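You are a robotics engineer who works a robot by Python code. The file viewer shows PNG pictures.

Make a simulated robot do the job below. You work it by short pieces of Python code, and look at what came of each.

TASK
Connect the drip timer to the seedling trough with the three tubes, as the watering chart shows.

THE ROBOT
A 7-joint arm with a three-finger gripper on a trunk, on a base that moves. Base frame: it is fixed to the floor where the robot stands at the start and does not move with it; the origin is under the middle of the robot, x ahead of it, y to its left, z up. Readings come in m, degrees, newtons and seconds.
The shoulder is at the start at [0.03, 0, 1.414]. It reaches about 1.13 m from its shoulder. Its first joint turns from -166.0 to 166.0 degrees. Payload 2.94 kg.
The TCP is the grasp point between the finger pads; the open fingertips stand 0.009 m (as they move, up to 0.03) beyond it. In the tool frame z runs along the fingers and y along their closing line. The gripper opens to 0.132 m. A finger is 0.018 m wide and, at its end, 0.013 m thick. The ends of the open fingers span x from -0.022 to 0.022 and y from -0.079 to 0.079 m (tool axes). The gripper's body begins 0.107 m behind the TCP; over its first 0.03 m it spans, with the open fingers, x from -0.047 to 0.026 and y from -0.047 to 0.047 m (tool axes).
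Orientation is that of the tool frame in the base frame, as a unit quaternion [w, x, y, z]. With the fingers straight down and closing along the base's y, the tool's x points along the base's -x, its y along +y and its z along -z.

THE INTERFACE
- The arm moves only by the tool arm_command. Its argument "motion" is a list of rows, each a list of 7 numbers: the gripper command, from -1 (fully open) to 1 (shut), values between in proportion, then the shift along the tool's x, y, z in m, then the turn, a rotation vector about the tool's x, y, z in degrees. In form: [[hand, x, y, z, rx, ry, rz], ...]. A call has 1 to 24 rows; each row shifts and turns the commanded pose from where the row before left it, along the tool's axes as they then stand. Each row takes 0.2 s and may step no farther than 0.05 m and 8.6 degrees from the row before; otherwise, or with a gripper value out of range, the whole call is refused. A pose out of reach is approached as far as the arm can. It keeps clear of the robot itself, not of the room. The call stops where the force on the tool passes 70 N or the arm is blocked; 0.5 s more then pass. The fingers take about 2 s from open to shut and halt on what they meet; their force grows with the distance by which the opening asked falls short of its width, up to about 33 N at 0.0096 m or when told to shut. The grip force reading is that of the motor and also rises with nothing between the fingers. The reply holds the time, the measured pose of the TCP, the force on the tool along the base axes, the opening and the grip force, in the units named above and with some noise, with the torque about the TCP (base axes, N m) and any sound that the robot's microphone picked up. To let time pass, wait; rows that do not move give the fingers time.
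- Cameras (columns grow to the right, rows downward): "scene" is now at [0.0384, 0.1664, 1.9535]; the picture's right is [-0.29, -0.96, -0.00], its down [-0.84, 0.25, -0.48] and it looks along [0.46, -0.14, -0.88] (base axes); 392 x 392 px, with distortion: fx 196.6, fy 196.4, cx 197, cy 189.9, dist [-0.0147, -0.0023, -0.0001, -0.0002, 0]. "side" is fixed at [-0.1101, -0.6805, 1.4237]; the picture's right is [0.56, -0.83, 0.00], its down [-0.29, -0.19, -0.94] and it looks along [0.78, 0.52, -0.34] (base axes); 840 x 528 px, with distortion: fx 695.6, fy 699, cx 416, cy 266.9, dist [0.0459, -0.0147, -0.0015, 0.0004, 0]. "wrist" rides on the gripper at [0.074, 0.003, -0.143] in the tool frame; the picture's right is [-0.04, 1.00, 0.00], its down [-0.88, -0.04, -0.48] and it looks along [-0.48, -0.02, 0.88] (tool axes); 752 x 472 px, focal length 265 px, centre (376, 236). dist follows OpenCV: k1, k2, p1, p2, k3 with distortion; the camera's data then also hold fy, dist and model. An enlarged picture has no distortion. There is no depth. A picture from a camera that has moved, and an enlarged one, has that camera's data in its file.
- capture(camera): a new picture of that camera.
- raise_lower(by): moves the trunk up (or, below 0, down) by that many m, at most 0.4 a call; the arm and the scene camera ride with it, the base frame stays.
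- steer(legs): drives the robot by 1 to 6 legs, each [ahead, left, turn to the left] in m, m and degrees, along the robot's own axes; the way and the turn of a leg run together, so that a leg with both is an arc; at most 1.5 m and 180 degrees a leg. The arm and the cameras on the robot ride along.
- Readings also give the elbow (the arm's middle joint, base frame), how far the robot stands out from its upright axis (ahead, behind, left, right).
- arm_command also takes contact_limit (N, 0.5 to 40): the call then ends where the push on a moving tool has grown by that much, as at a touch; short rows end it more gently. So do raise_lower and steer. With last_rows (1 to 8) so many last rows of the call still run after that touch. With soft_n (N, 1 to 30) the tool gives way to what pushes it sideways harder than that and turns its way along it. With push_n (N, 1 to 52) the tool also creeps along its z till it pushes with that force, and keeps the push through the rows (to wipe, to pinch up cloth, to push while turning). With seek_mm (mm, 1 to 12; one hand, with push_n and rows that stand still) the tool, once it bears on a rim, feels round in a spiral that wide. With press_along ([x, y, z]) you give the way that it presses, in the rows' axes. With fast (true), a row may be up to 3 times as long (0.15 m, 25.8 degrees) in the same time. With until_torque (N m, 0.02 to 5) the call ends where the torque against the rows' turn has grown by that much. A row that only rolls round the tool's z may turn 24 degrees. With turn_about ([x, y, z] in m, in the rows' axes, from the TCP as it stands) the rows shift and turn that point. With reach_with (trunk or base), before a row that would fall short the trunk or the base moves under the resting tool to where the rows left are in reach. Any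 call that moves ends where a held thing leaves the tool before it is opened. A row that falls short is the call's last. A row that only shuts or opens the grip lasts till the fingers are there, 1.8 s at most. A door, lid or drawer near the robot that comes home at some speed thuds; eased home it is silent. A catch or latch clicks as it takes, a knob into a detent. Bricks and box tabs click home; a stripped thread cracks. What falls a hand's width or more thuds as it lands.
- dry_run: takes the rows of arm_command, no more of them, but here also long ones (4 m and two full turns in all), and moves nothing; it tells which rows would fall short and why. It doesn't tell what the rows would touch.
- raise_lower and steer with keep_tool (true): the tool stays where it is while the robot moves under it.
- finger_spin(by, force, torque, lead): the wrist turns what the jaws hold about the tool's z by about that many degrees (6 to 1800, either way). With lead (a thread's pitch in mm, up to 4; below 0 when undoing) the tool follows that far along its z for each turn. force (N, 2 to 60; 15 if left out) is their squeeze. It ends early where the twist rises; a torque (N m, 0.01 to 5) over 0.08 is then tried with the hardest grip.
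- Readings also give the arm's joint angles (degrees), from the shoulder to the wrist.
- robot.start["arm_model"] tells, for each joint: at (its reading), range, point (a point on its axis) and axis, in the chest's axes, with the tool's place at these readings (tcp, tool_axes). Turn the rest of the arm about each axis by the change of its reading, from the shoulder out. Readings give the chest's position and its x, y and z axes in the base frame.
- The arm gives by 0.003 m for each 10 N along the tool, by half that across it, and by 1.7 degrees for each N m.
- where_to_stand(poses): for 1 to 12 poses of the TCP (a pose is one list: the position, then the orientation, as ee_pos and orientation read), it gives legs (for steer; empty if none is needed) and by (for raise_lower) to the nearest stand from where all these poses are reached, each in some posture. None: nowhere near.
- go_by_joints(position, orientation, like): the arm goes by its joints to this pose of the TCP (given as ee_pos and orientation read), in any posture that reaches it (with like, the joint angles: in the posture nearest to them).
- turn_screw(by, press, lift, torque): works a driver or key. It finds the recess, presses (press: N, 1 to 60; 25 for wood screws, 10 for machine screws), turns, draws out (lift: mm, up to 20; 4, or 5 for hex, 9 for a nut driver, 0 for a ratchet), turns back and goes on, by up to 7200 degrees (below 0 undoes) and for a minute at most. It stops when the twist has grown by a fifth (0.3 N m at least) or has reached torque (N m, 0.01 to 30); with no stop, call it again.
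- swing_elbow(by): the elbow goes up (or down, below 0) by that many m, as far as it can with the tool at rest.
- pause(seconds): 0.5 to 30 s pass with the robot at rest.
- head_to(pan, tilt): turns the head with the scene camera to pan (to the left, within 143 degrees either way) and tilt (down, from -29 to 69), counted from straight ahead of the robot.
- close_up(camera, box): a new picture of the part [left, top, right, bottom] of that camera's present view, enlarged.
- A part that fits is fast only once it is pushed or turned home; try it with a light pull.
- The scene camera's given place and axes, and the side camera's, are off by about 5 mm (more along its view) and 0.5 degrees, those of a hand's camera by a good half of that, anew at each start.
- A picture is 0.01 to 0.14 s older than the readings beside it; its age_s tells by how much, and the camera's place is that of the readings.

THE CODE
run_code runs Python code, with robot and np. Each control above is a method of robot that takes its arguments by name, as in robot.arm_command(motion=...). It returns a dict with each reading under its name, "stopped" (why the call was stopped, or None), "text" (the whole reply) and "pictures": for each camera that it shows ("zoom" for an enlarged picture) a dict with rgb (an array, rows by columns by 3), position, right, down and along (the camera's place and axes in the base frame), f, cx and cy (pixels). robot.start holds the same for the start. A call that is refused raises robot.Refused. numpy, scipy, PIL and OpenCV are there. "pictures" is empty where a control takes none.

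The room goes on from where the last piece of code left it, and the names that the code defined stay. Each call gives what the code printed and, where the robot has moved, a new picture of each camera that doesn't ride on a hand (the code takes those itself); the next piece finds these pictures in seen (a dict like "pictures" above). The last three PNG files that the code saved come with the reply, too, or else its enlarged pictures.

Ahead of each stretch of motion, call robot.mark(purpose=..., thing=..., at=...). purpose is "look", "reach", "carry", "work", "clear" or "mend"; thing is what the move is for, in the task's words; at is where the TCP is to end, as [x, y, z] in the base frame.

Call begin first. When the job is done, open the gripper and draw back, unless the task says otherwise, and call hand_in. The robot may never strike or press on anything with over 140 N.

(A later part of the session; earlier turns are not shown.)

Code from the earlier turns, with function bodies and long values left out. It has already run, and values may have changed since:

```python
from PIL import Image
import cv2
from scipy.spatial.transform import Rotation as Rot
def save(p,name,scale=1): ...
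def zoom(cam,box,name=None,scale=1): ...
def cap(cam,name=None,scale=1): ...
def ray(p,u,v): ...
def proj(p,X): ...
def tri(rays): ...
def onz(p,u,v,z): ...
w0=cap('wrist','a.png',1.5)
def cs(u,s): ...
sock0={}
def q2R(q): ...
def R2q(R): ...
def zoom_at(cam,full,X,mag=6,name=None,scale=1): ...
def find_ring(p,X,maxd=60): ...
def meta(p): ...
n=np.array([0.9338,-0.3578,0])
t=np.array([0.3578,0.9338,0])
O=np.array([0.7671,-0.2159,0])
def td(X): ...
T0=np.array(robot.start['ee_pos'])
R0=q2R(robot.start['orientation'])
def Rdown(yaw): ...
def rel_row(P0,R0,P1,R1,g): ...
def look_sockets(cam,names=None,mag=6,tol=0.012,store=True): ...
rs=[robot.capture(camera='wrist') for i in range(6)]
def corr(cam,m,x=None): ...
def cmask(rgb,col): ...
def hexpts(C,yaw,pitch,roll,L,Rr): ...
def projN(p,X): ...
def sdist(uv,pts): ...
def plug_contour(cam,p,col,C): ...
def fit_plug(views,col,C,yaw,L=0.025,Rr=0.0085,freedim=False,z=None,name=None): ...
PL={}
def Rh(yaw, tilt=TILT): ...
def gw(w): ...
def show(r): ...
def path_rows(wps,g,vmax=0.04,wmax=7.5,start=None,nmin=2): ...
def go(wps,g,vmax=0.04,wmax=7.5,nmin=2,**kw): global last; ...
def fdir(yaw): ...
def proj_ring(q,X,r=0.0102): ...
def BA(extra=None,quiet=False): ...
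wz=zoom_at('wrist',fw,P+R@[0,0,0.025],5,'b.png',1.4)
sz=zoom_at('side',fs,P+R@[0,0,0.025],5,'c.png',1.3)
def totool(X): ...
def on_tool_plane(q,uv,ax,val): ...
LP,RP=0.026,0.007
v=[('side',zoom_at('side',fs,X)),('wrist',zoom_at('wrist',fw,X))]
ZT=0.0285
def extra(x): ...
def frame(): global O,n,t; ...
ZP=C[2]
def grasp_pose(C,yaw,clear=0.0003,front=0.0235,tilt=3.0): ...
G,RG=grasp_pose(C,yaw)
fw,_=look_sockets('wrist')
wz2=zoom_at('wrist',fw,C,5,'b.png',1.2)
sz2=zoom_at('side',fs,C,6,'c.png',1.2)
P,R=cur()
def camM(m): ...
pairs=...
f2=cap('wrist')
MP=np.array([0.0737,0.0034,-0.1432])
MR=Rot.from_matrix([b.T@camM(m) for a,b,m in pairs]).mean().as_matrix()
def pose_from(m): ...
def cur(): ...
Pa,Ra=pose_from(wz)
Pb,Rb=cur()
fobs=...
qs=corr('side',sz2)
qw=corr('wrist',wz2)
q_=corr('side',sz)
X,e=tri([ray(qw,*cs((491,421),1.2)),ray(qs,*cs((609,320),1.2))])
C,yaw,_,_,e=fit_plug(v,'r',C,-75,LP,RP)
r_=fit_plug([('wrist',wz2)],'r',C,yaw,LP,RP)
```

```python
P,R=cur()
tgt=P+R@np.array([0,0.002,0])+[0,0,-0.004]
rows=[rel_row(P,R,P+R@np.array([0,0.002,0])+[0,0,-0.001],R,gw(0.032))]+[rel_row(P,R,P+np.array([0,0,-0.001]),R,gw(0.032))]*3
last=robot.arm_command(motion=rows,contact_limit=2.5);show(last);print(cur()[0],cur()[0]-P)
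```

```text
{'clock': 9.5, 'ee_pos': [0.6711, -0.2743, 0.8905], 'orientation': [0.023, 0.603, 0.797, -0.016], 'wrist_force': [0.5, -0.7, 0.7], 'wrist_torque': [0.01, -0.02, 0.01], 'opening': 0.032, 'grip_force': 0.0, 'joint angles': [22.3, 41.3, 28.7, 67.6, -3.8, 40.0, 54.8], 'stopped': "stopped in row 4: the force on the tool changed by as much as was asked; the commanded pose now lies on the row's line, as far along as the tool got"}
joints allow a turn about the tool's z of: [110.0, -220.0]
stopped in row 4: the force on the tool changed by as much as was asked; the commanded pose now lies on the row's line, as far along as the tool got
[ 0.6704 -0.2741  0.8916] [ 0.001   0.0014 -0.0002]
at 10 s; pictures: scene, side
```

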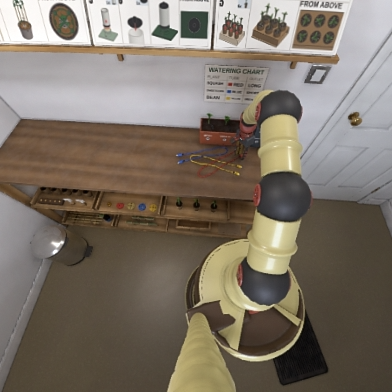

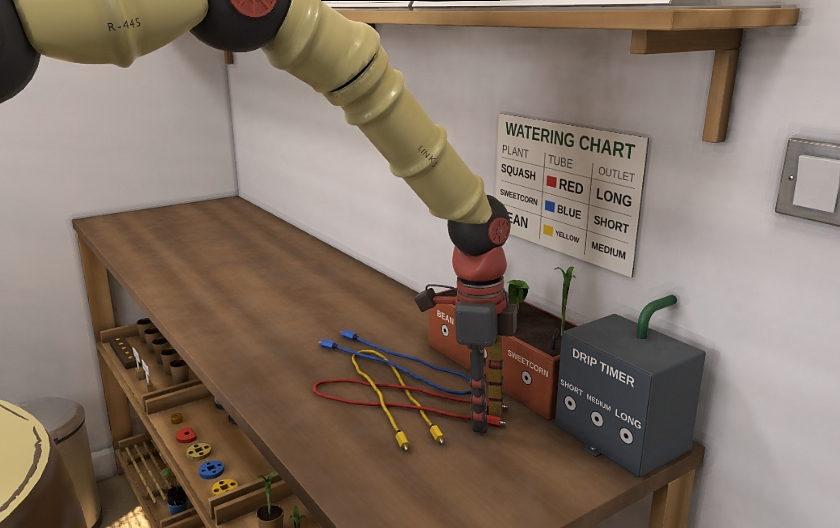

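```python
GH=gw(0.007)
last=robot.arm_command(motion=[[GH,0,0,0,0,0,0]]);show(last)
fw=cap('wrist');fs=cap('side');P,R=cur();print(P)
Cg=P+R@[-0.011,0,0.025]
wz3=zoom_at('wrist',fw,Cg,6,'b.png',1.2); sz3=zoom_at('side',fs,Cg,8,'c.png',1.2)
```

```text
{'clock': 10.5, 'ee_pos': [0.6706, -0.2742, 0.8903], 'orientation': [0.023, 0.603, 0.797, -0.016], 'wrist_force': [-0.5, -0.1, -0.2], 'wrist_torque': [0.03, -0.01, -0.01], 'opening': 0.0139, 'grip_force': 20.4, 'joint angles': [22.3, 41.3, 28.7, 67.6, -3.7, 40.1, 54.7], 'stopped': None}
mean force: [0.09, -0.19, 0.09]
joints allow a turn about the tool's z of: [110.0, -220.0]
[ 0.6699 -0.274   0.8914]
at 11 s; pictures: scene, side, b.png, c.png
```

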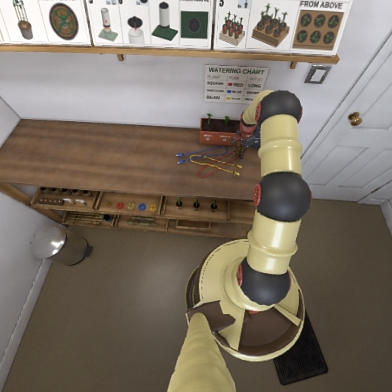

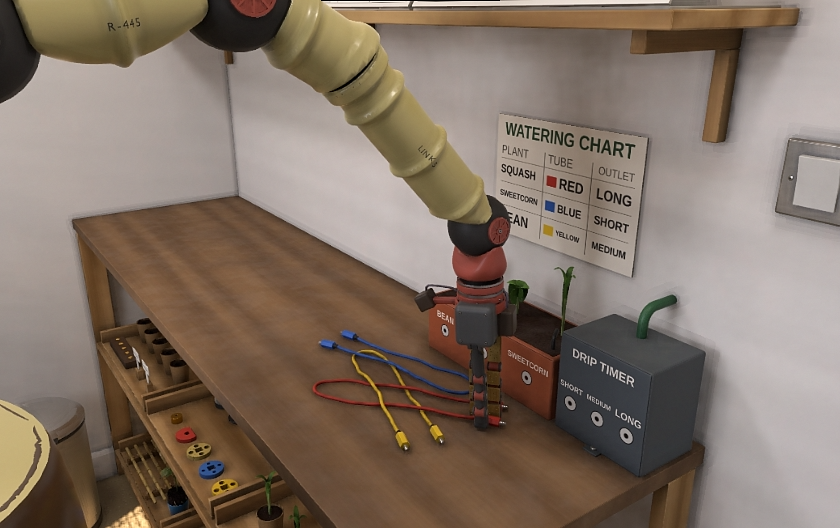

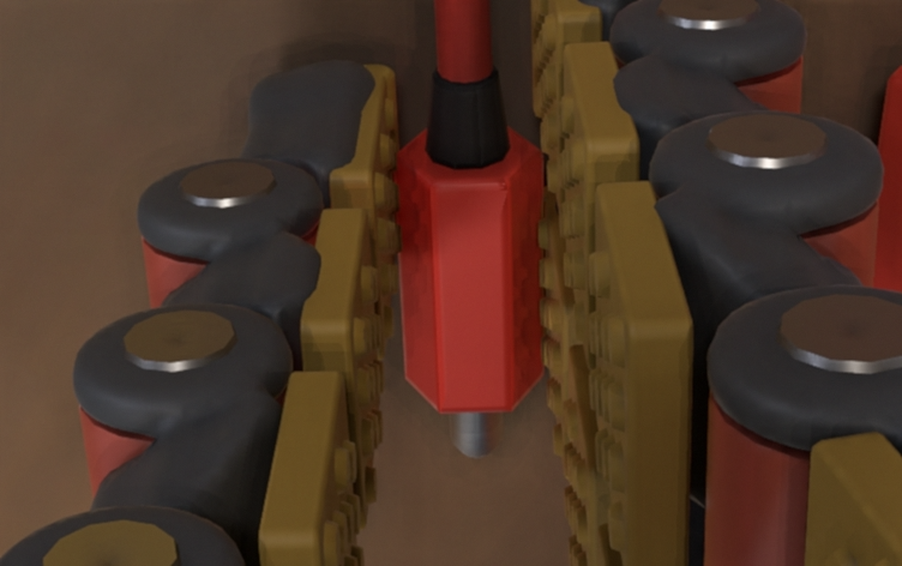

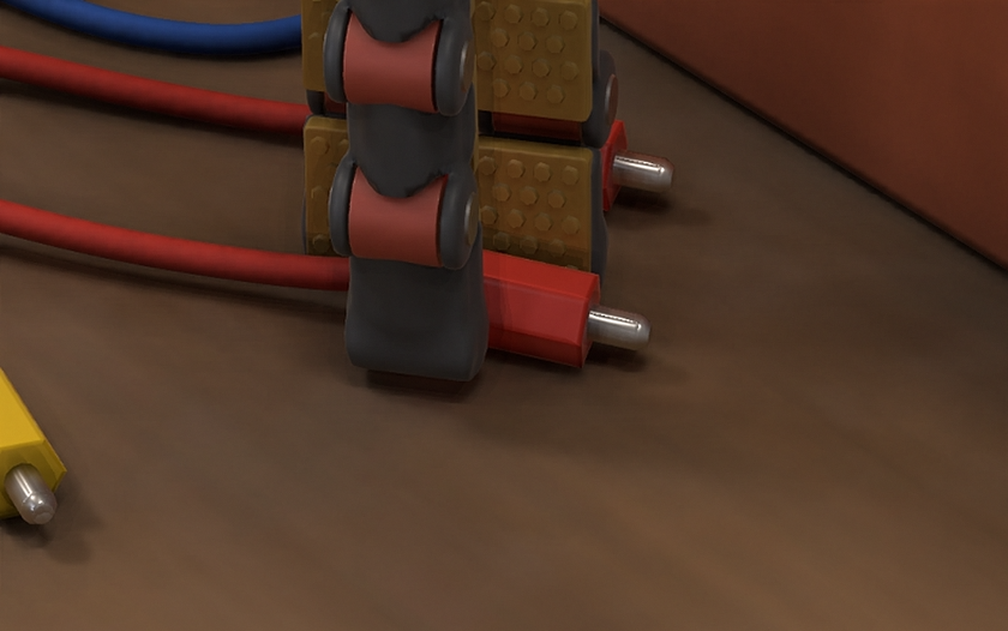

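```python
qs=corr('side',sz3); qw=corr('wrist',wz3)
X,e=tri([ray(qw,*cs((474,456),1.2)),ray(qs,*cs((650,333),1.2))]);print('pin tip',X,e,totool(X))
tipT=np.array([-0.0330,0.0003,0.0262]); 
print(totool(onz(qs,*cs((650,333),1.2),0.8672)))
YN=np.degrees(np.arctan2(n[1],n[0])); print(YN)
def B(t_,d_,z): return O+t*t_-n*d_+np.array([0,0,z])
def pre_pose(k,gap,tipT,dyaw=0,tilt=3.0):
    R=Rh(YN+dyaw,tilt); return sock0[k]-n*gap-R@tipT,R
Pp,Rp=pre_pose('long',0.008,tipT); P,R=cur(); print(td(P),td(Pp))
robot.mark(purpose='carry',thing='red tube',at=(Pp+n*0.018).tolist())
go([(B(-0.108,0.078,0.915),Rh(-72,3)),(B(-0.20,0.062,0.935),Rh(-50,3)),(B(-0.272,0.052,Pp[2]),Rh(-26,3)),(Pp,Rp)],GH,vmax=0.025,wmax=6)
fw,o_=look_sockets('wrist');fs=cap('side');P,R=cur();print(P-Pp)
wz4=zoom_at('wrist',fw,sock0['long']-n*0.012,6,'b.png',1.2); sz4=zoom_at('side',fs,sock0['long']-n*0.012,6,'c.png',1.2); save(fw,'a.png',1.3)
```

```text
pin tip [ 0.6788 -0.3078  0.8673] [0.00034638193627350083, 0.0003463819362734591] [-0.0336 -0.0006  0.026 ]
[-0.0337  0.0001  0.0261]
-21.15712578019873
[-0.0975  0.083   0.8914] [-0.2832  0.0424  0.9346]
rows 11 err mm [ 3.4 -0.8 -0.3] deg [-0.08 -0.05  0.01]
{'clock': 13.3, 'ee_pos': [0.6424, -0.4616, 0.9349], 'orientation': [0.028, 0.184, 0.982, -0.006], 'wrist_force': [0.1, 0.7, 0.2], 'wrist_torque': [0.01, -0.01, -0.02], 'opening': 0.0139, 'grip_force': 20.3, 'joint angles': [37.5, 48.3, 21.6, 57.1, 1.2, 49.6, -16.9], 'stopped': None}
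joints allow a turn about the tool's z of: [180.0, -150.0]
wrist corn (array([ 9. , -0.4]), np.float64(0.0271), np.float64(0.004))
wrist short (array([ 5.1, -0.3]), np.float64(0.0224), np.float64(0.003))
wrist medium None
wrist long None
[ 0.0037 -0.0009 -0.0003]
at 16 s; pictures: scene, side, b.png, c.png, a.png
```

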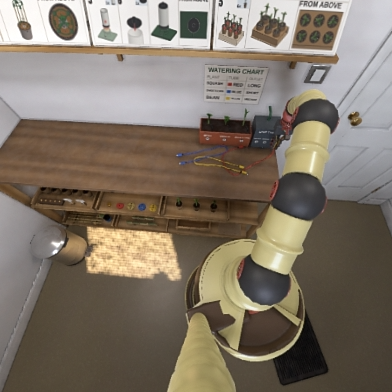

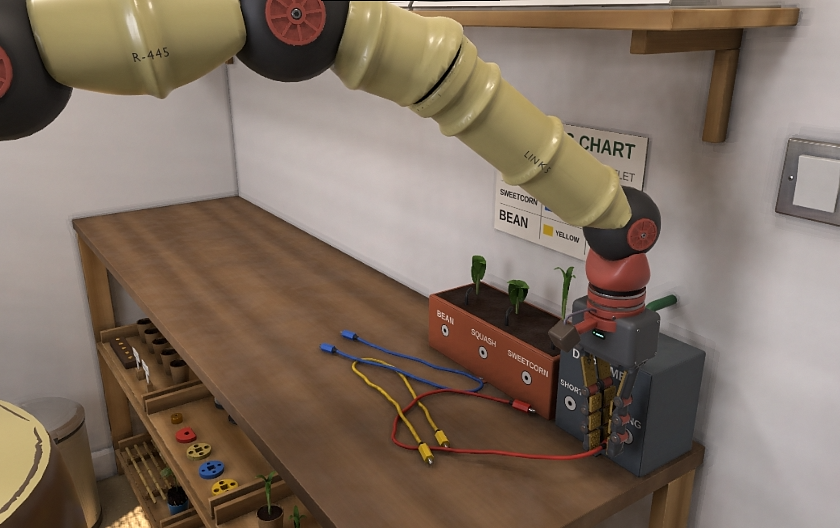

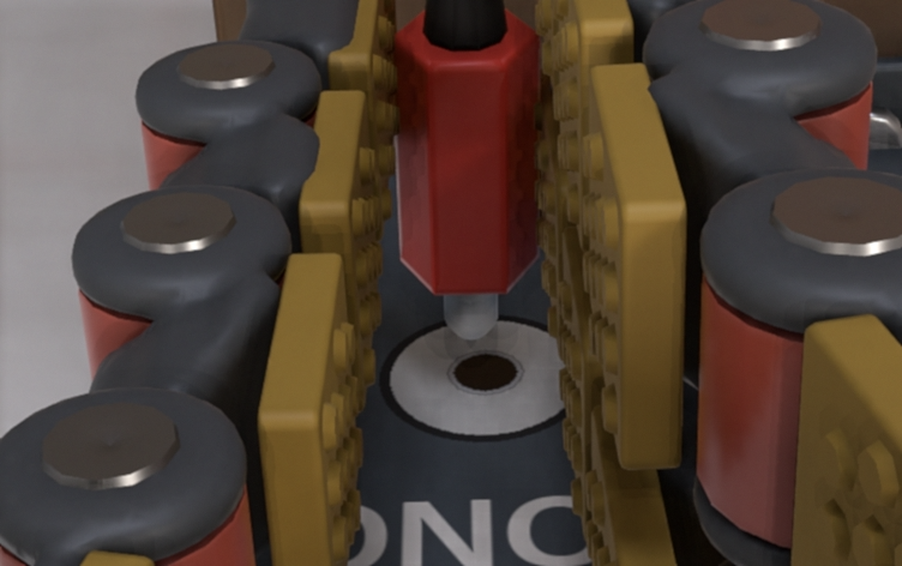

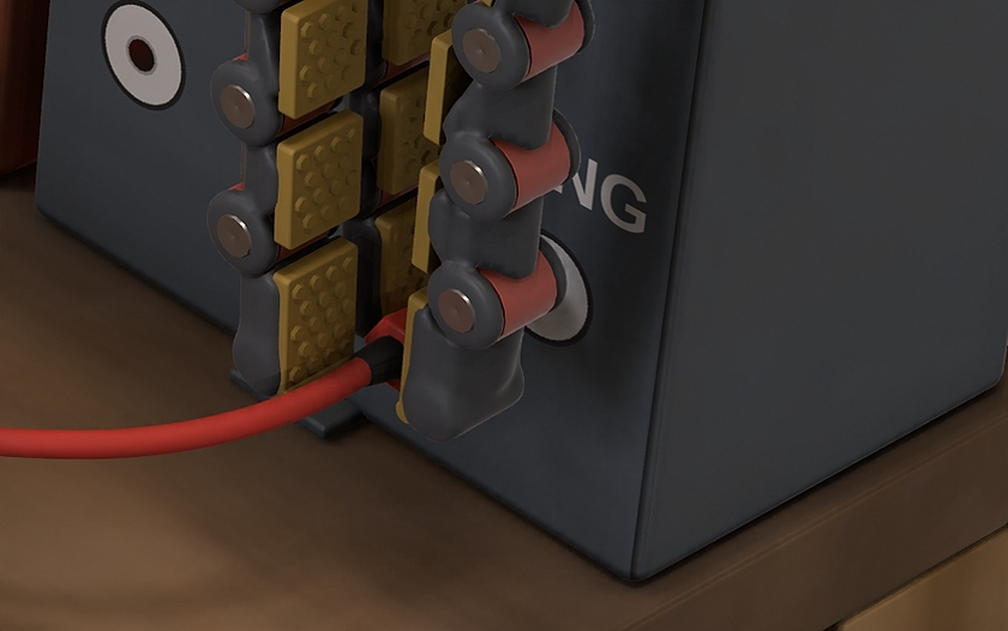

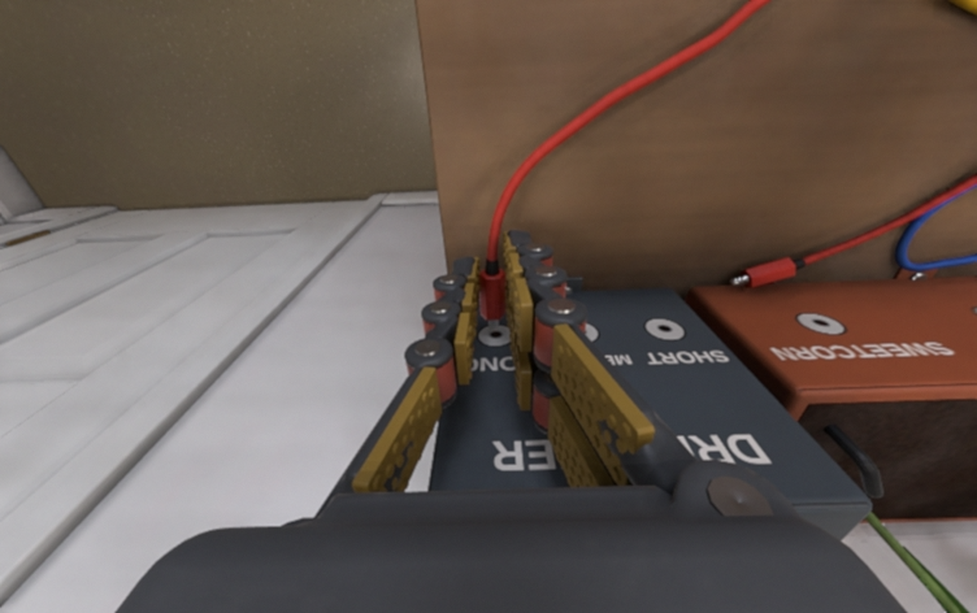

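```python
def find_hole(p,uv0,r=25):
    g=cv2.GaussianBlur(p['rgb'].astype(np.float32),(0,0),0.7)[...,1]; u0=np.round(uv0).astype(int); K=4
    x0,y0=max(u0[0]-2*r,0),max(u0[1]-2*r,0); sub=cv2.resize(g[y0:u0[1]+2*r,x0:u0[0]+2*r],None,fx=K,fy=K,interpolation=cv2.INTER_CUBIC)
    c0=((np.array(uv0)-[x0,y0])*K).astype(int); lo=sub[c0[1],c0[0]]; hi=np.percentile(sub,90)
    m=(sub<lo+0.35*(hi-lo)).astype(np.uint8); nl,lab=cv2.connectedComponents(m); mm=(lab==lab[c0[1],c0[0]]).astype(np.uint8)
    c=max(cv2.findContours(mm,cv2.RETR_EXTERNAL,cv2.CHAIN_APPROX_NONE)[0],key=len); e=cv2.fitEllipse(c)
    return (np.array(e[0])+0.5)/K-0.5+[x0,y0],np.array(e[1])/K
hu,hs=find_hole(wz4,cs((485,372),1.2)); print(hu,hs)
qw=corr('wrist',wz4); print('pred',proj(qw,sock0['long']))
BA(extra);frame()
qw=corr('wrist',wz4); print('pred',proj(qw,sock0['long']),'hole dia',hs.max()/qw['f']*((sock0['long']-qw['position'])@qw['along']))
o,d=ray(qw,*hu); Xh=o+d*(sock0['long'][2]-o[2])/d[2]; print('hole at known z',Xh,td(Xh),td(sock0['long']),totool(Xh))
P,R=cur()
print('tip apex px before/after',cs((474,456),1.2)-[wz3['cx'],wz3['cy']],cs((471,339),1.2)-[wz4['cx'],wz4['cy']],wz3['f'],wz4['f'])
print('tip in tool',on_tool_plane(qw,cs((471,339),1.2),2,0.026))
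print(td(P+R@[-0.0336,0,0.026]))
```

```text
[404.1268 309.37  ] [31.2155 51.9963]
pred [397.5811 307.0917]
wrist [-1.9  0.6  3.4] [-0.18 -0.08 -0.06] +- [0.3 0.3 0.6]
scene [-2.6 -0.9 -8.4] [ 0.27 -0.26 -0.26] +- [3.7 3.6 2.7]
side [1.  0.8 1.5] [-0.07  0.02 -0.  ] +- [3.  3.1 1.6]
bean [ 0.818  -0.1198  0.9103] [0.7 0.5 0.5]
squash [ 0.7822 -0.213   0.9103] [0.5 0.4 0.5]
corn [ 0.7462 -0.3062  0.9103] [0.5 0.3 0.5]
short [ 0.7152 -0.3871  0.9103] [0.4 0.3 0.5]
medium [ 0.6979 -0.432   0.9103] [0.4 0.3 0.5]
long [ 0.6807 -0.4767  0.9103] [0.4 0.3 0.5]
cost 12.424223716932442 143
normal yaws [np.float64(-21.07), np.float64(-21.08), np.float64(-21.05)]
pred [399.3547 310.0313] hole dia 0.006517091402592012
hole at known z [ 0.6808 -0.4761  0.9103] [-0.282   0.0001  0.9103] [-0.2826  0.      0.9103] [-0.0374  0.0007  0.0261]
tip apex px before/after [21.9167 99.1167] [ 22.4167 100.1167] 1585.1 1583.4
tip in tool [-0.0333 -0.0006  0.026 ]
[-0.2827  0.0039  0.9102]
at 17 s; pictures: none, as the robot has not moved
```

```python
def lin_rows(steps,g):
    P,R=cur(); return [[float(g)]+[float(v) for v in R.T@np.array(s)]+[0.,0.,0.] for s in steps]
P,R=cur(); Pb=P.copy()
robot.mark(purpose='work',thing='red tube',at=(P+n*0.0135+t*0.0012).tolist())
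last=robot.arm_command(motion=lin_rows([t*0.0012+n*0.001]+[n*0.003]*5,GH),contact_limit=12);show(last)
P,R=cur();print('moved t,d,z',td(P)-td(Pb),'tip',td(P+R@[-0.0335,-0.0005,0.026]))
fw=cap('wrist'); wz5=zoom_at('wrist',fw,sock0['long']-n*0.008,6,'b.png',1.2)
```

```text
{'clock': 18.5, 'ee_pos': [0.6534, -0.4662, 0.9336], 'orientation': [0.022, 0.184, 0.983, -0.003], 'wrist_force': [-9.3, 4.8, 2.9], 'wrist_torque': [0.11, 0.14, 0.0], 'opening': 0.0139, 'grip_force': 20.2, 'joint angles': [37.1, 51.3, 19.8, 53.9, 1.0, 52.4, -16.5], 'stopped': None}
joints allow a turn about the tool's z of: [180.0, -150.0]
moved t,d,z [ 0.0004 -0.0098 -0.0001] tip [-0.2829 -0.0056  0.9098]
at 19 s; pictures: scene, side, b.png
```

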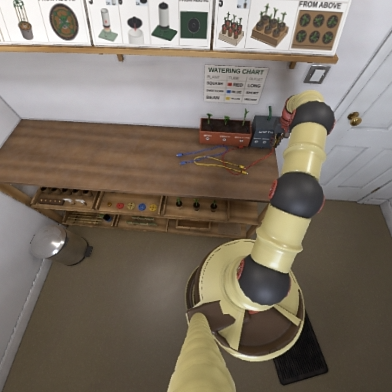

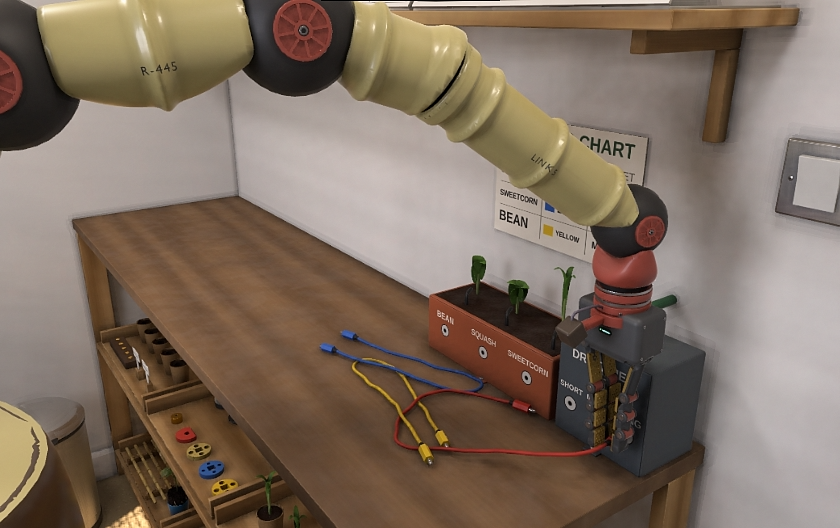

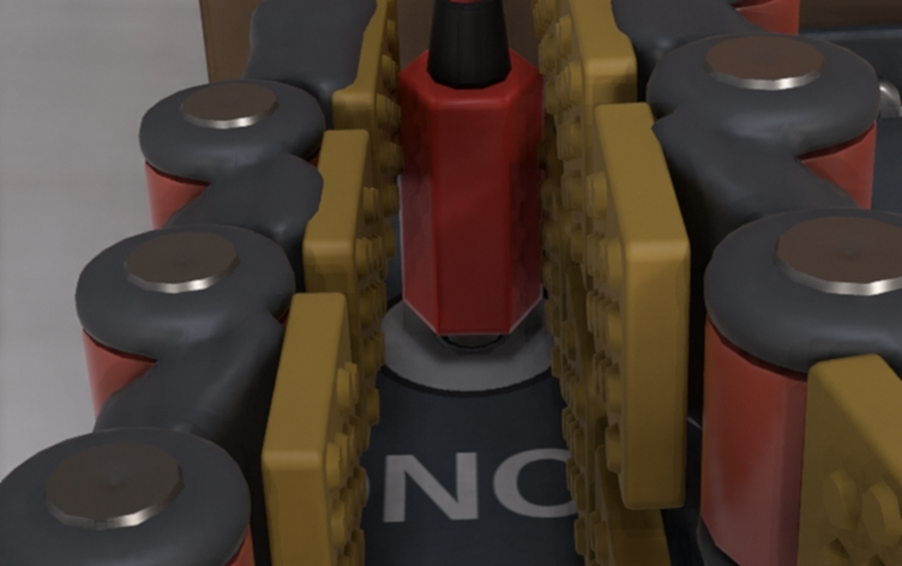

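```python
last=robot.arm_command(motion=lin_rows([n*0.002+[0,0,0.0004]]*1+[n*0.002]*3,GH),contact_limit=14);show(last)
P,R=cur();print('moved t,d,z',td(P)-td(Pb),'tip',td(P+R@[-0.0335,-0.0005,0.026]))
fw=cap('wrist'); wz5=zoom_at('wrist',fw,sock0['long']-n*0.008,6,'b.png',1.2)
```

```text
{'clock': 19.7, 'ee_pos': [0.6582, -0.4671, 0.9328], 'orientation': [0.018, 0.184, 0.983, -0.002], 'wrist_force': [-16.8, 7.5, 3.1], 'wrist_torque': [0.16, 0.36, 0.04], 'opening': 0.0139, 'grip_force': 19.8, 'joint angles': [36.9, 52.9, 18.9, 52.2, 0.8, 53.8, -16.1], 'stopped': None}
joints allow a turn about the tool's z of: [180.0, -150.0]
heard: snap
moved t,d,z [ 0.0006 -0.0148 -0.0005] tip [-0.2827 -0.0104  0.909 ]
at 20 s; pictures: scene, side, b.png
```

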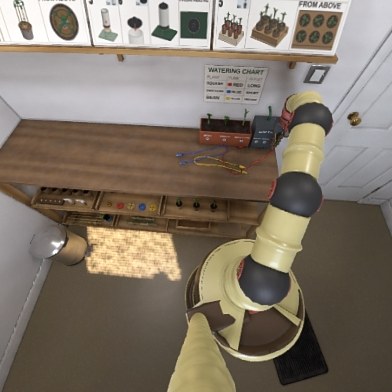

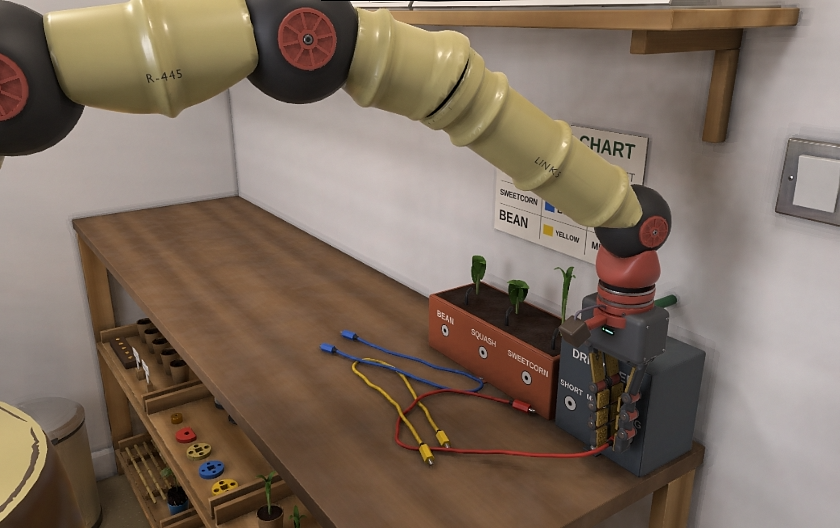

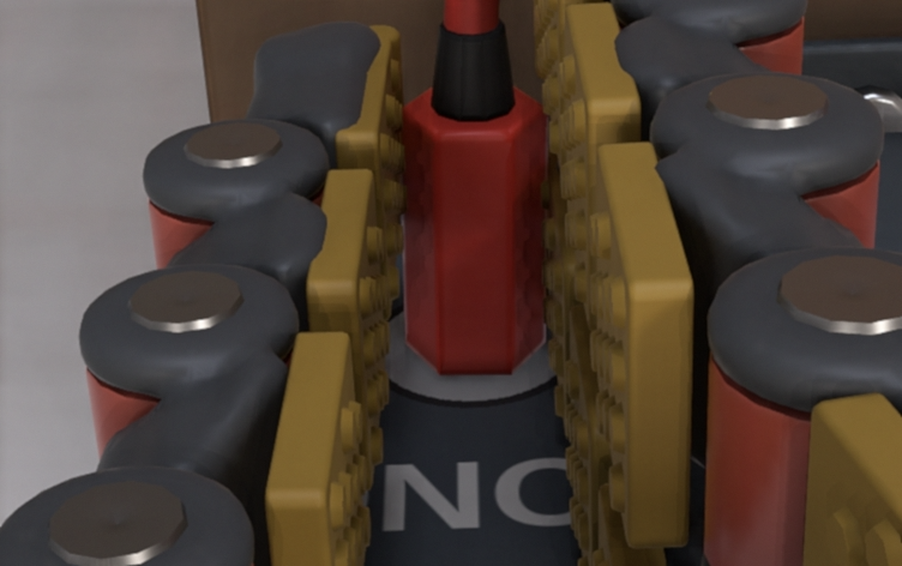

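```python
Ph=P.copy()
last=robot.arm_command(motion=lin_rows([-n*0.003]*2+[-n*0.002,-n*0.001],GH));show(last)
P,R=cur();print('moved t,d,z',td(P)-td(Ph),'tip',td(P+R@[-0.0335,-0.0005,0.026]),'force n',np.array(last['wrist_force'])@n)
fw=cap('wrist'); wz5=zoom_at('wrist',fw,sock0['long']-n*0.008,6,'b.png',1.2)
fs=cap('side'); sv=zoom('side',[310,320,570,483],'a.png',1.4); cv_=zoom('scene',[170,112,290,190],'c.png',2.6)
```

```text
{'clock': 20.7, 'ee_pos': [0.6579, -0.467, 0.9324], 'orientation': [0.024, 0.184, 0.983, -0.006], 'wrist_force': [1.4, -1.3, -4.1], 'wrist_torque': [-0.03, 0.09, -0.04], 'opening': 0.0139, 'grip_force': 20.1, 'joint angles': [37.0, 51.0, 19.9, 54.1, 1.0, 51.7, -16.3], 'stopped': None}
joints allow a turn about the tool's z of: [180.0, -150.0]
moved t,d,z [-0.0003  0.0007 -0.0009] tip [-0.283  -0.01    0.9087] force n 1.773487046593103
at 21 s; pictures: scene, side, b.png, a.png, c.png
```

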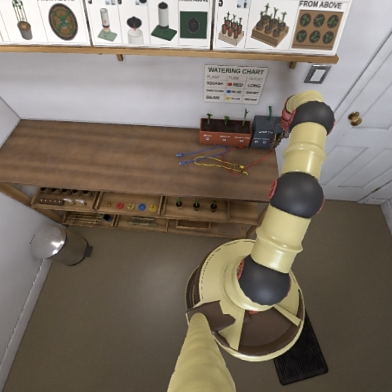

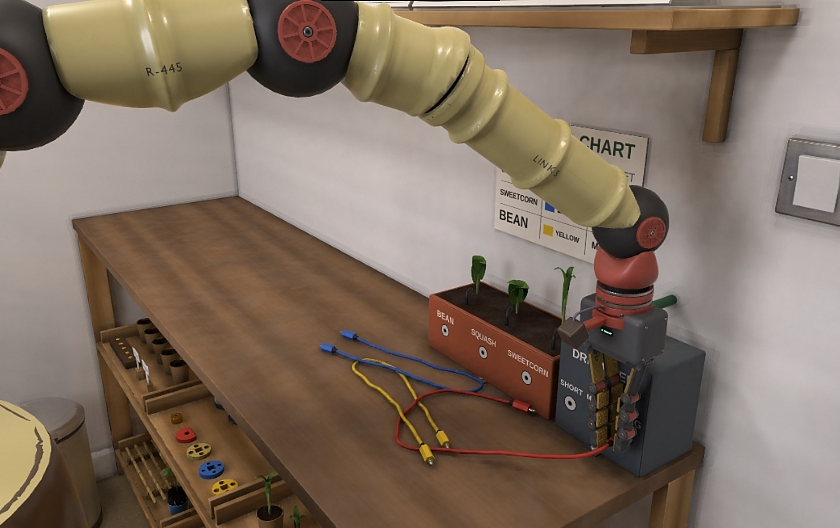

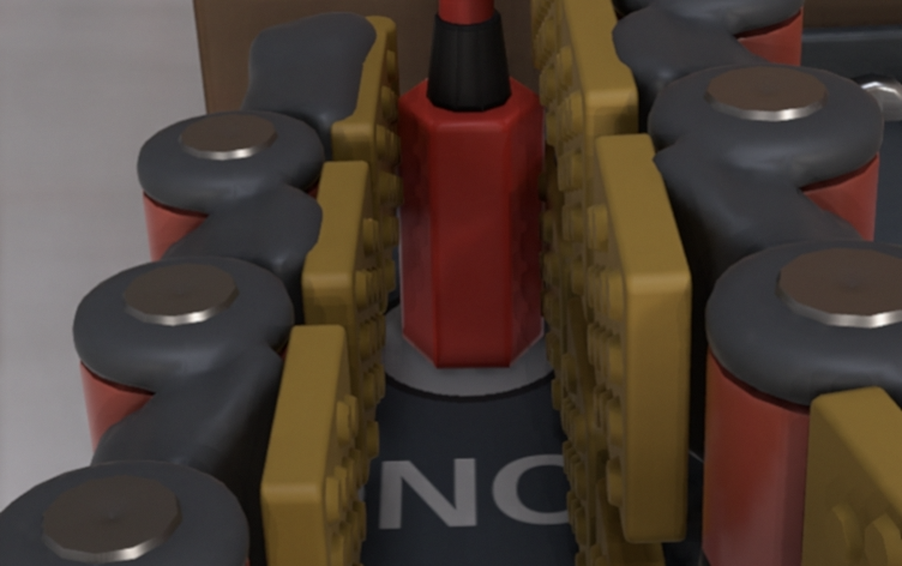

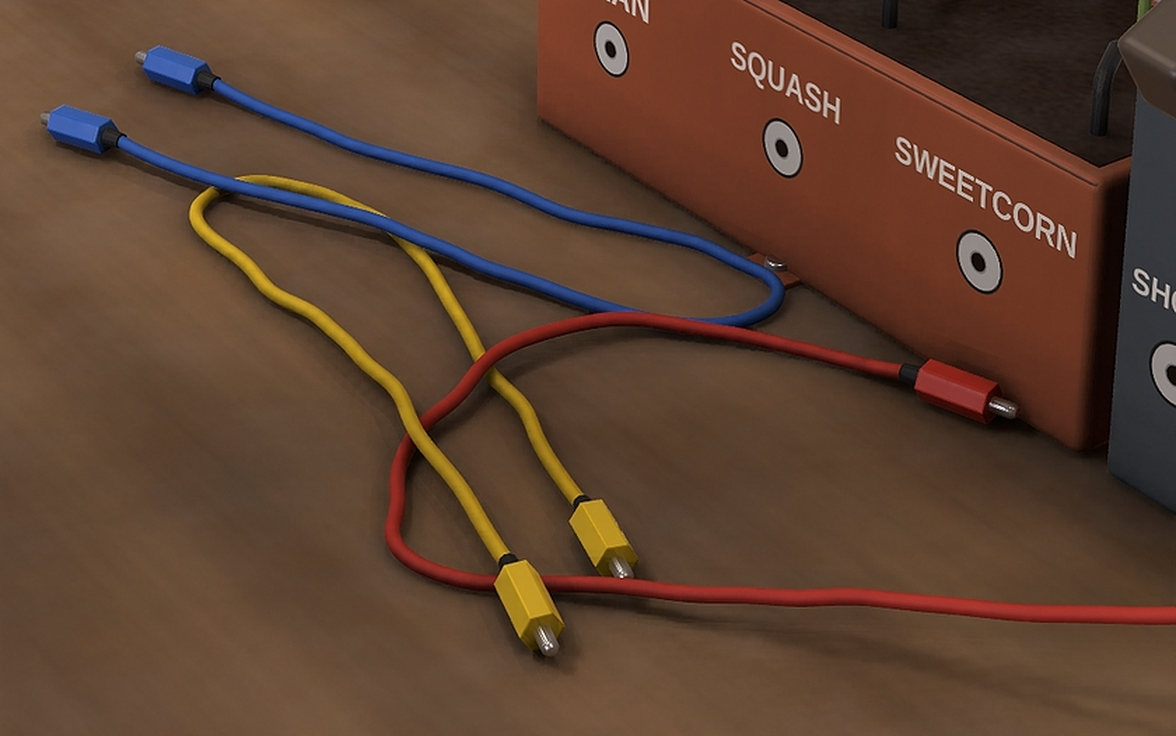

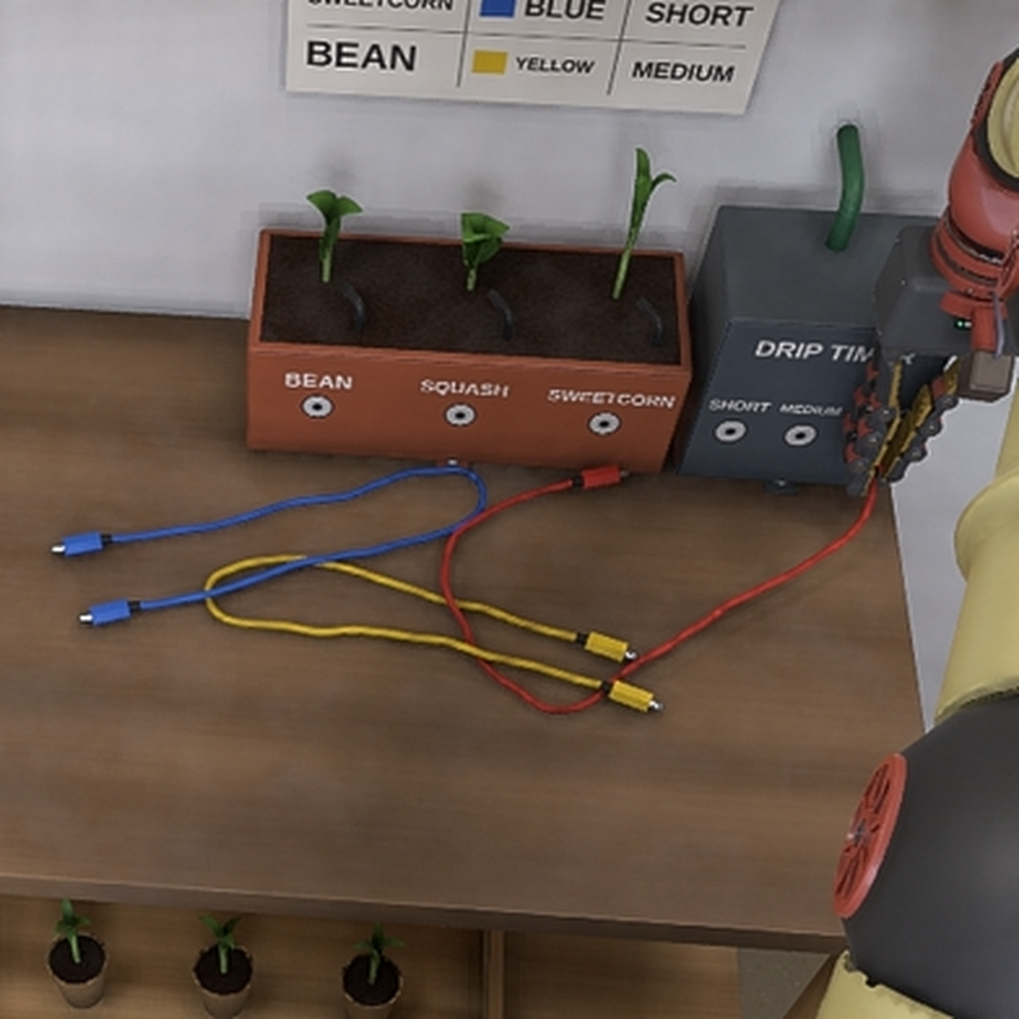

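```python
ZTAB=0.8612; ZP=ZTAB+0.00606
fc=cap('scene');fw=cap('wrist');fs=cap('side')
qs=corr('side',sv);qc=corr('scene',cv_)
def guess(a,b):
    A=onz(qs,*cs(a,1.4),ZP);Bq=onz(qs,*cs(b,1.4),ZP);u=(A-Bq)/np.linalg.norm(A-Bq); return (A+Bq)/2,np.degrees(np.arctan2(u[1],u[0]))
for k,a,b,cams in (('r1',(990,403),(920,376),('side','scene','wrist')),('y1',(615,558),(585,508),('side','scene')),('y2',(540,628),(512,572),('side','scene')),('b1',(148,60),(205,78),('side','scene')),('b2',(52,121),(110,136),('side','scene'))):
    C,yaw=guess(a,b); F={'side':fs,'scene':fc,'wrist':fw}
    vv=[(c,zoom_at(c,F[c],C)) for c in cams]
    C,yaw,_,_,e=fit_plug(vv,k[0],C,yaw,LP,RP,name='a.png' if k=='r1' else None); PL[k]=(C,yaw); print(k,C,td(C),round(yaw,1),round(yaw-YN,1),round(e,2))
for a,b in (((860,364),(555,486)),((760,340),(505,502)),((640,320),(460,529)),((520,338),(445,572)),((420,430),(475,653)),((392,530),(535,706)),((700,592),(668,643)),((1000,610),(790,574))):
    X,e=tri([ray(qs,*cs(a,1.4)),ray(qc,*cs(b,2.6))]); print(td(X),np.round(e,4),td(onz(qs,*cs(a,1.4),ZTAB+0.0025)))
```

```text
r1 [ 0.7338 -0.3073  0.8685] [-0.1054  0.0113  0.8685] -93.1 -72.0 0.35
y1 [ 0.5964 -0.2525  0.8688] [-0.1036  0.1592  0.8688] -129.3 -108.1 0.28
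y2 [ 0.5552 -0.2533  0.8678] [-0.1192  0.1974  0.8678] -131.2 -110.0 0.24
b1 [0.7801 0.0613 0.8678] [0.2552 0.1005 0.8678] 86.3 107.4 0.16
b2 [0.718  0.0576 0.8683] [0.2294 0.157  0.8683] 91.2 112.3 0.22
[-0.0722  0.0238  0.8677] [0.0015 0.0015] [-0.0683  0.0215  0.8637]
[-0.0373  0.0385  0.8649] [0.0013 0.0013] [-0.0367  0.0391  0.8637]
[-0.0058  0.0665  0.8667] [0.0009 0.0009] [-0.0024  0.0645  0.8637]
[0.0044 0.1093 0.8702] [0.0021 0.0021] [0.0118 0.1057 0.8637]
[-0.0181  0.168   0.8644] [0.0006 0.0006] [-0.0167  0.1665  0.8637]
[-0.0583  0.2059  0.8628] [0.0009 0.0009] [-0.0589  0.2055  0.8637]
[-0.146  0.154  0.87 ] [0.0001 0.0001] [-0.139   0.148   0.8637]
[-0.2241  0.1077  0.891 ] [0.0011 0.0011] [-0.1973  0.0808  0.8637]
at 21 s; pictures: a.png
```

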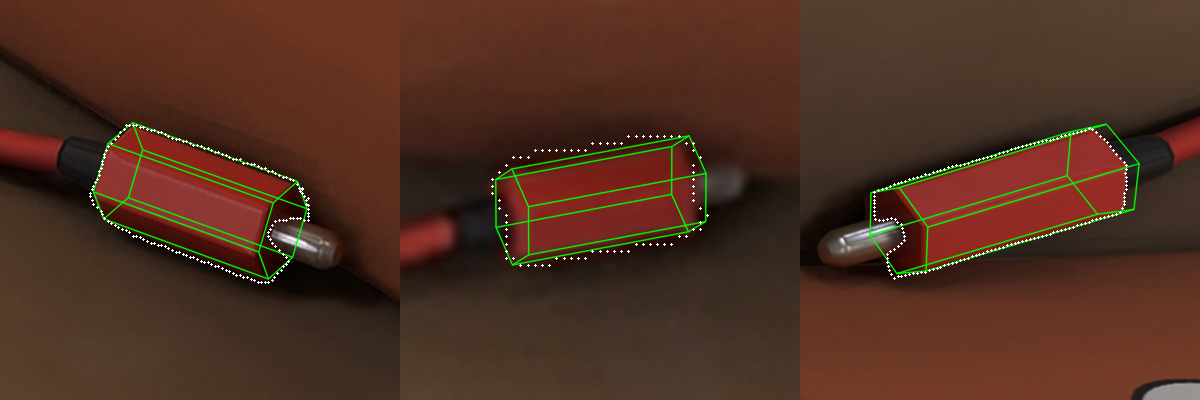

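```python
def ortho(cam,p,z,t0=0.30,t1=-0.32,d0=-0.02,d1=0.30,res=0.0005,grid=True):
    q=corr(cam,p); T,D=np.meshgrid(np.arange(t0,t1,-res),np.arange(d0,d1,res))
    X=O+T[...,None]*t-D[...,None]*n+np.array([0,0,z]); uv=projN(q,X.reshape(-1,3)).reshape(T.shape+(2,)).astype(np.float32)
    im=cv2.remap(p['rgb'],uv[...,0],uv[...,1],cv2.INTER_CUBIC)
    px=lambda a,b:(int(round((t0-a)/res)),int(round((b-d0)/res)))
    if grid:
        st=0.02 if res<0.0004 else 0.05
        ov=im.copy()
        for a in np.arange(np.ceil(t1/st)*st,t0,st): cv2.line(ov,px(a,d0),px(a,d1),(255,255,255),1); cv2.putText(im,'%.2f'%a,px(a,d0+15*res),0,0.4,(255,255,255),1)
        for b in np.arange(np.ceil(d0/st)*st,d1,st): cv2.line(ov,px(t0,b),px(t1,b),(255,255,255),1); cv2.putText(im,'%.2f'%b,px(t0,b),0,0.4,(255,255,255),1)
        im=cv2.addWeighted(im,0.8,ov,0.2,0)
    return im,px
def foot(im,px,Ptd,phi,w,col=(0,255,0)):
    f=np.array([np.sin(np.radians(phi)),-np.cos(np.radians(phi))]); l=np.array([np.cos(np.radians(phi)),np.sin(np.radians(phi))])
    for x0,x1,y0,y1,c in((0.004,0.022,w/2,w/2+0.013,col),(-0.022,-0.004,w/2,w/2+0.013,col),(-0.009,0.009,-w/2,-w/2-0.013,col),(-0.024,0.024,w/2+0.0045,w/2+0.0225,(0,200,255)),(-0.011,0.011,-w/2-0.0045,-w/2-0.0225,(0,200,255))):
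        pts=[px(*(np.array(Ptd[:2])+f*a+l*b)) for a,b in((x0,y0),(x1,y0),(x1,y1),(x0,y1))]
        cv2.polylines(im,[np.array(pts,np.int32)],True,c,1,cv2.LINE_AA)
sv2=zoom('side',[380,355,550,462]); cv2_=zoom('scene',[205,150,260,205])
im,px=ortho('side',sv2,ZTAB+0.003,0.08,-0.18,-0.01,0.23,0.00025); Image.fromarray(im).save('a.png')
im,px=ortho('scene',cv2_,ZTAB+0.003,0.08,-0.18,-0.01,0.23,0.00025); Image.fromarray(im).save('b.png')
```

```text
at 21 s; pictures: a.png, b.png
```

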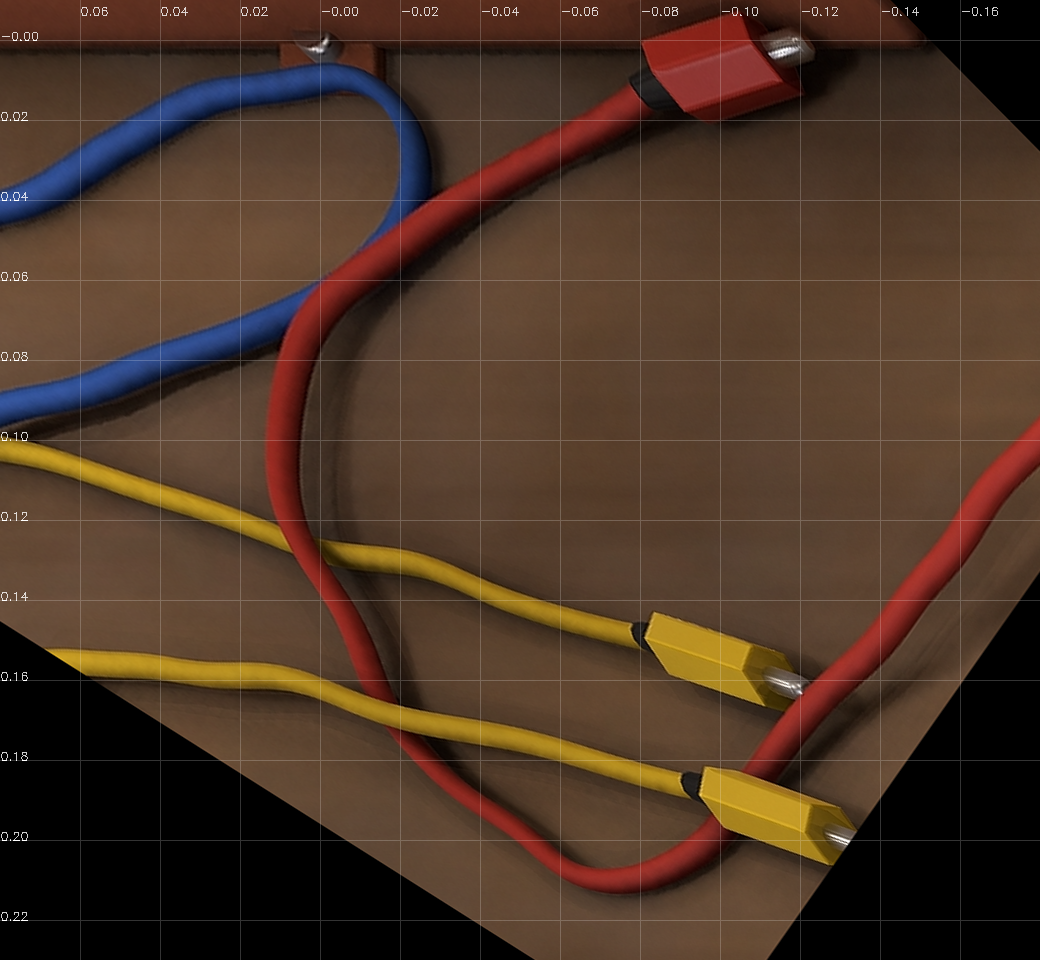

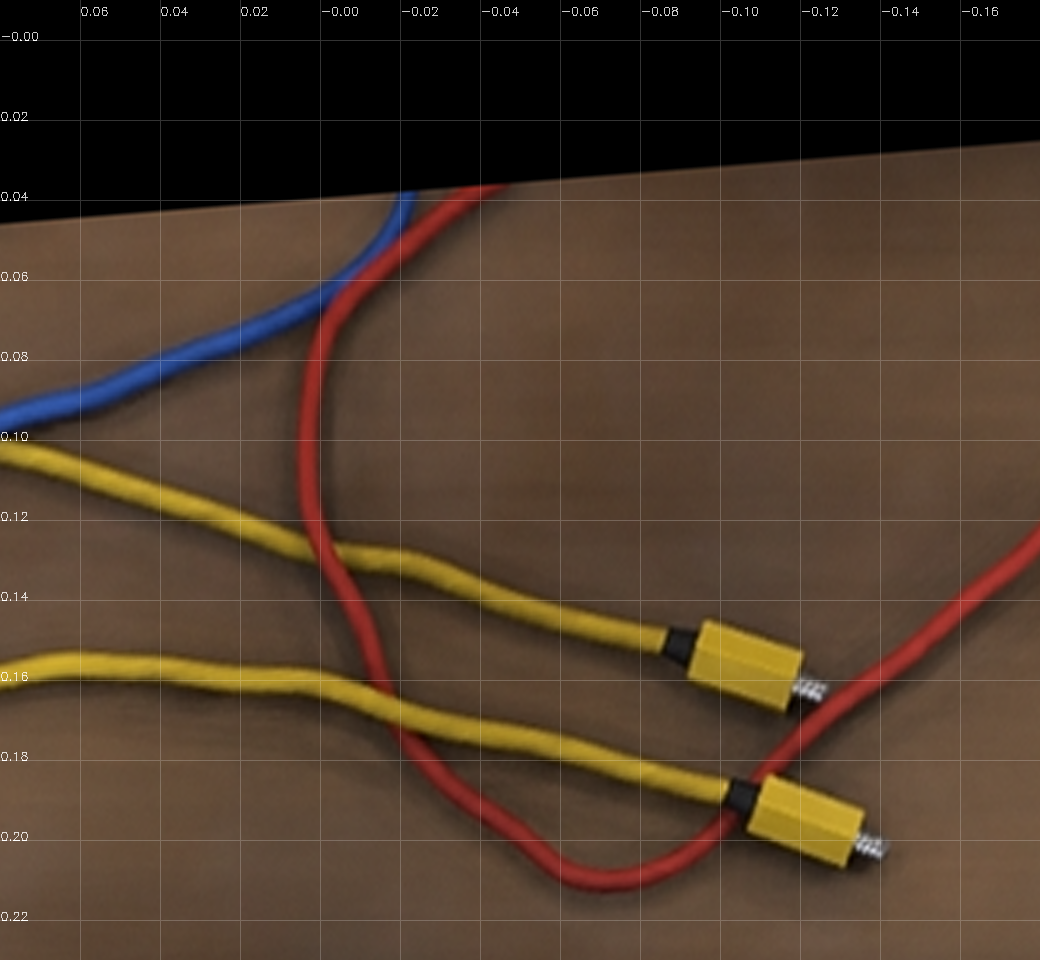

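```python
YN=np.degrees(np.arctan2(n[1],n[0]))
P,R=cur()
robot.mark(purpose='clear',thing='red tube',at=(P+[0,0,0.025]-n*0.008).tolist())
last=robot.arm_command(motion=[[gw(0.026),0,0,0,0,0,0]]);show(last)
P,R=cur(); p=td(P)
Hh=B(0.003,0.095,0.918)
robot.mark(purpose='mend',thing='red tube',at=B(0.003,0.093,0.892).tolist())
go([(B(p[0],p[1]+0.006,p[2]+0.024),Rh(YN,3)),(B(-0.235,0.06,0.965),Rh(YN,4)),(B(-0.05,0.092,0.94),Rh(YN,5.5)),(Hh,Rh(YN,6))],lambda s: gw(0.026) if s<0.35 else gw(0.017),vmax=0.035)
fw,_=look_sockets('wrist');save(fw,'a.png',1.4);fs=cap('side')
wz=zoom_at('wrist',fw,B(0.003,0.093,0.868),3,'b.png',1.4); sv=zoom('side',[380,355,640,518],'c.png',1.4)
```

```text
{'clock': 22.2, 'ee_pos': [0.657, -0.4665, 0.9332], 'orientation': [0.025, 0.185, 0.982, -0.006], 'wrist_force': [-0.2, -0.3, 0.0], 'wrist_torque': [-0.01, -0.01, 0.04], 'opening': 0.0263, 'grip_force': 0.1, 'joint angles': [37.0, 51.0, 19.9, 54.1, 1.0, 51.7, -16.4], 'stopped': None}
mean force: [0.4, -0.5, -1.17]
joints allow a turn about the tool's z of: [180.0, -150.0]
rows 11 err mm [-0.4  0.4  1.1] deg [0.1 0.  0.2]
{'clock': 24.9, 'ee_pos': [0.6932, -0.1754, 0.9177], 'orientation': [0.051, 0.181, 0.982, -0.01], 'wrist_force': [0.2, 0.0, 0.0], 'wrist_torque': [-0.02, 0.01, -0.03], 'opening': 0.0166, 'grip_force': 0.0, 'joint angles': [14.6, 34.9, 30.7, 73.2, -1.0, 34.9, 7.1], 'stopped': None}
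joints allow a turn about the tool's z of: [160.0, -180.0]
wrist bean None
wrist squash (array([2. , 0.8]), np.float64(0.0199), np.float64(0.003))
wrist corn (array([0.3, 0.6]), np.float64(0.0227), np.float64(0.003))
wrist short (array([-1.7,  0.4]), np.float64(0.0268), np.float64(0.003))
wrist medium (array([-2.8,  0.4]), np.float64(0.0293), np.float64(0.003))
wrist long None
at 25 s; pictures: scene, side, a.png, b.png, c.png
```

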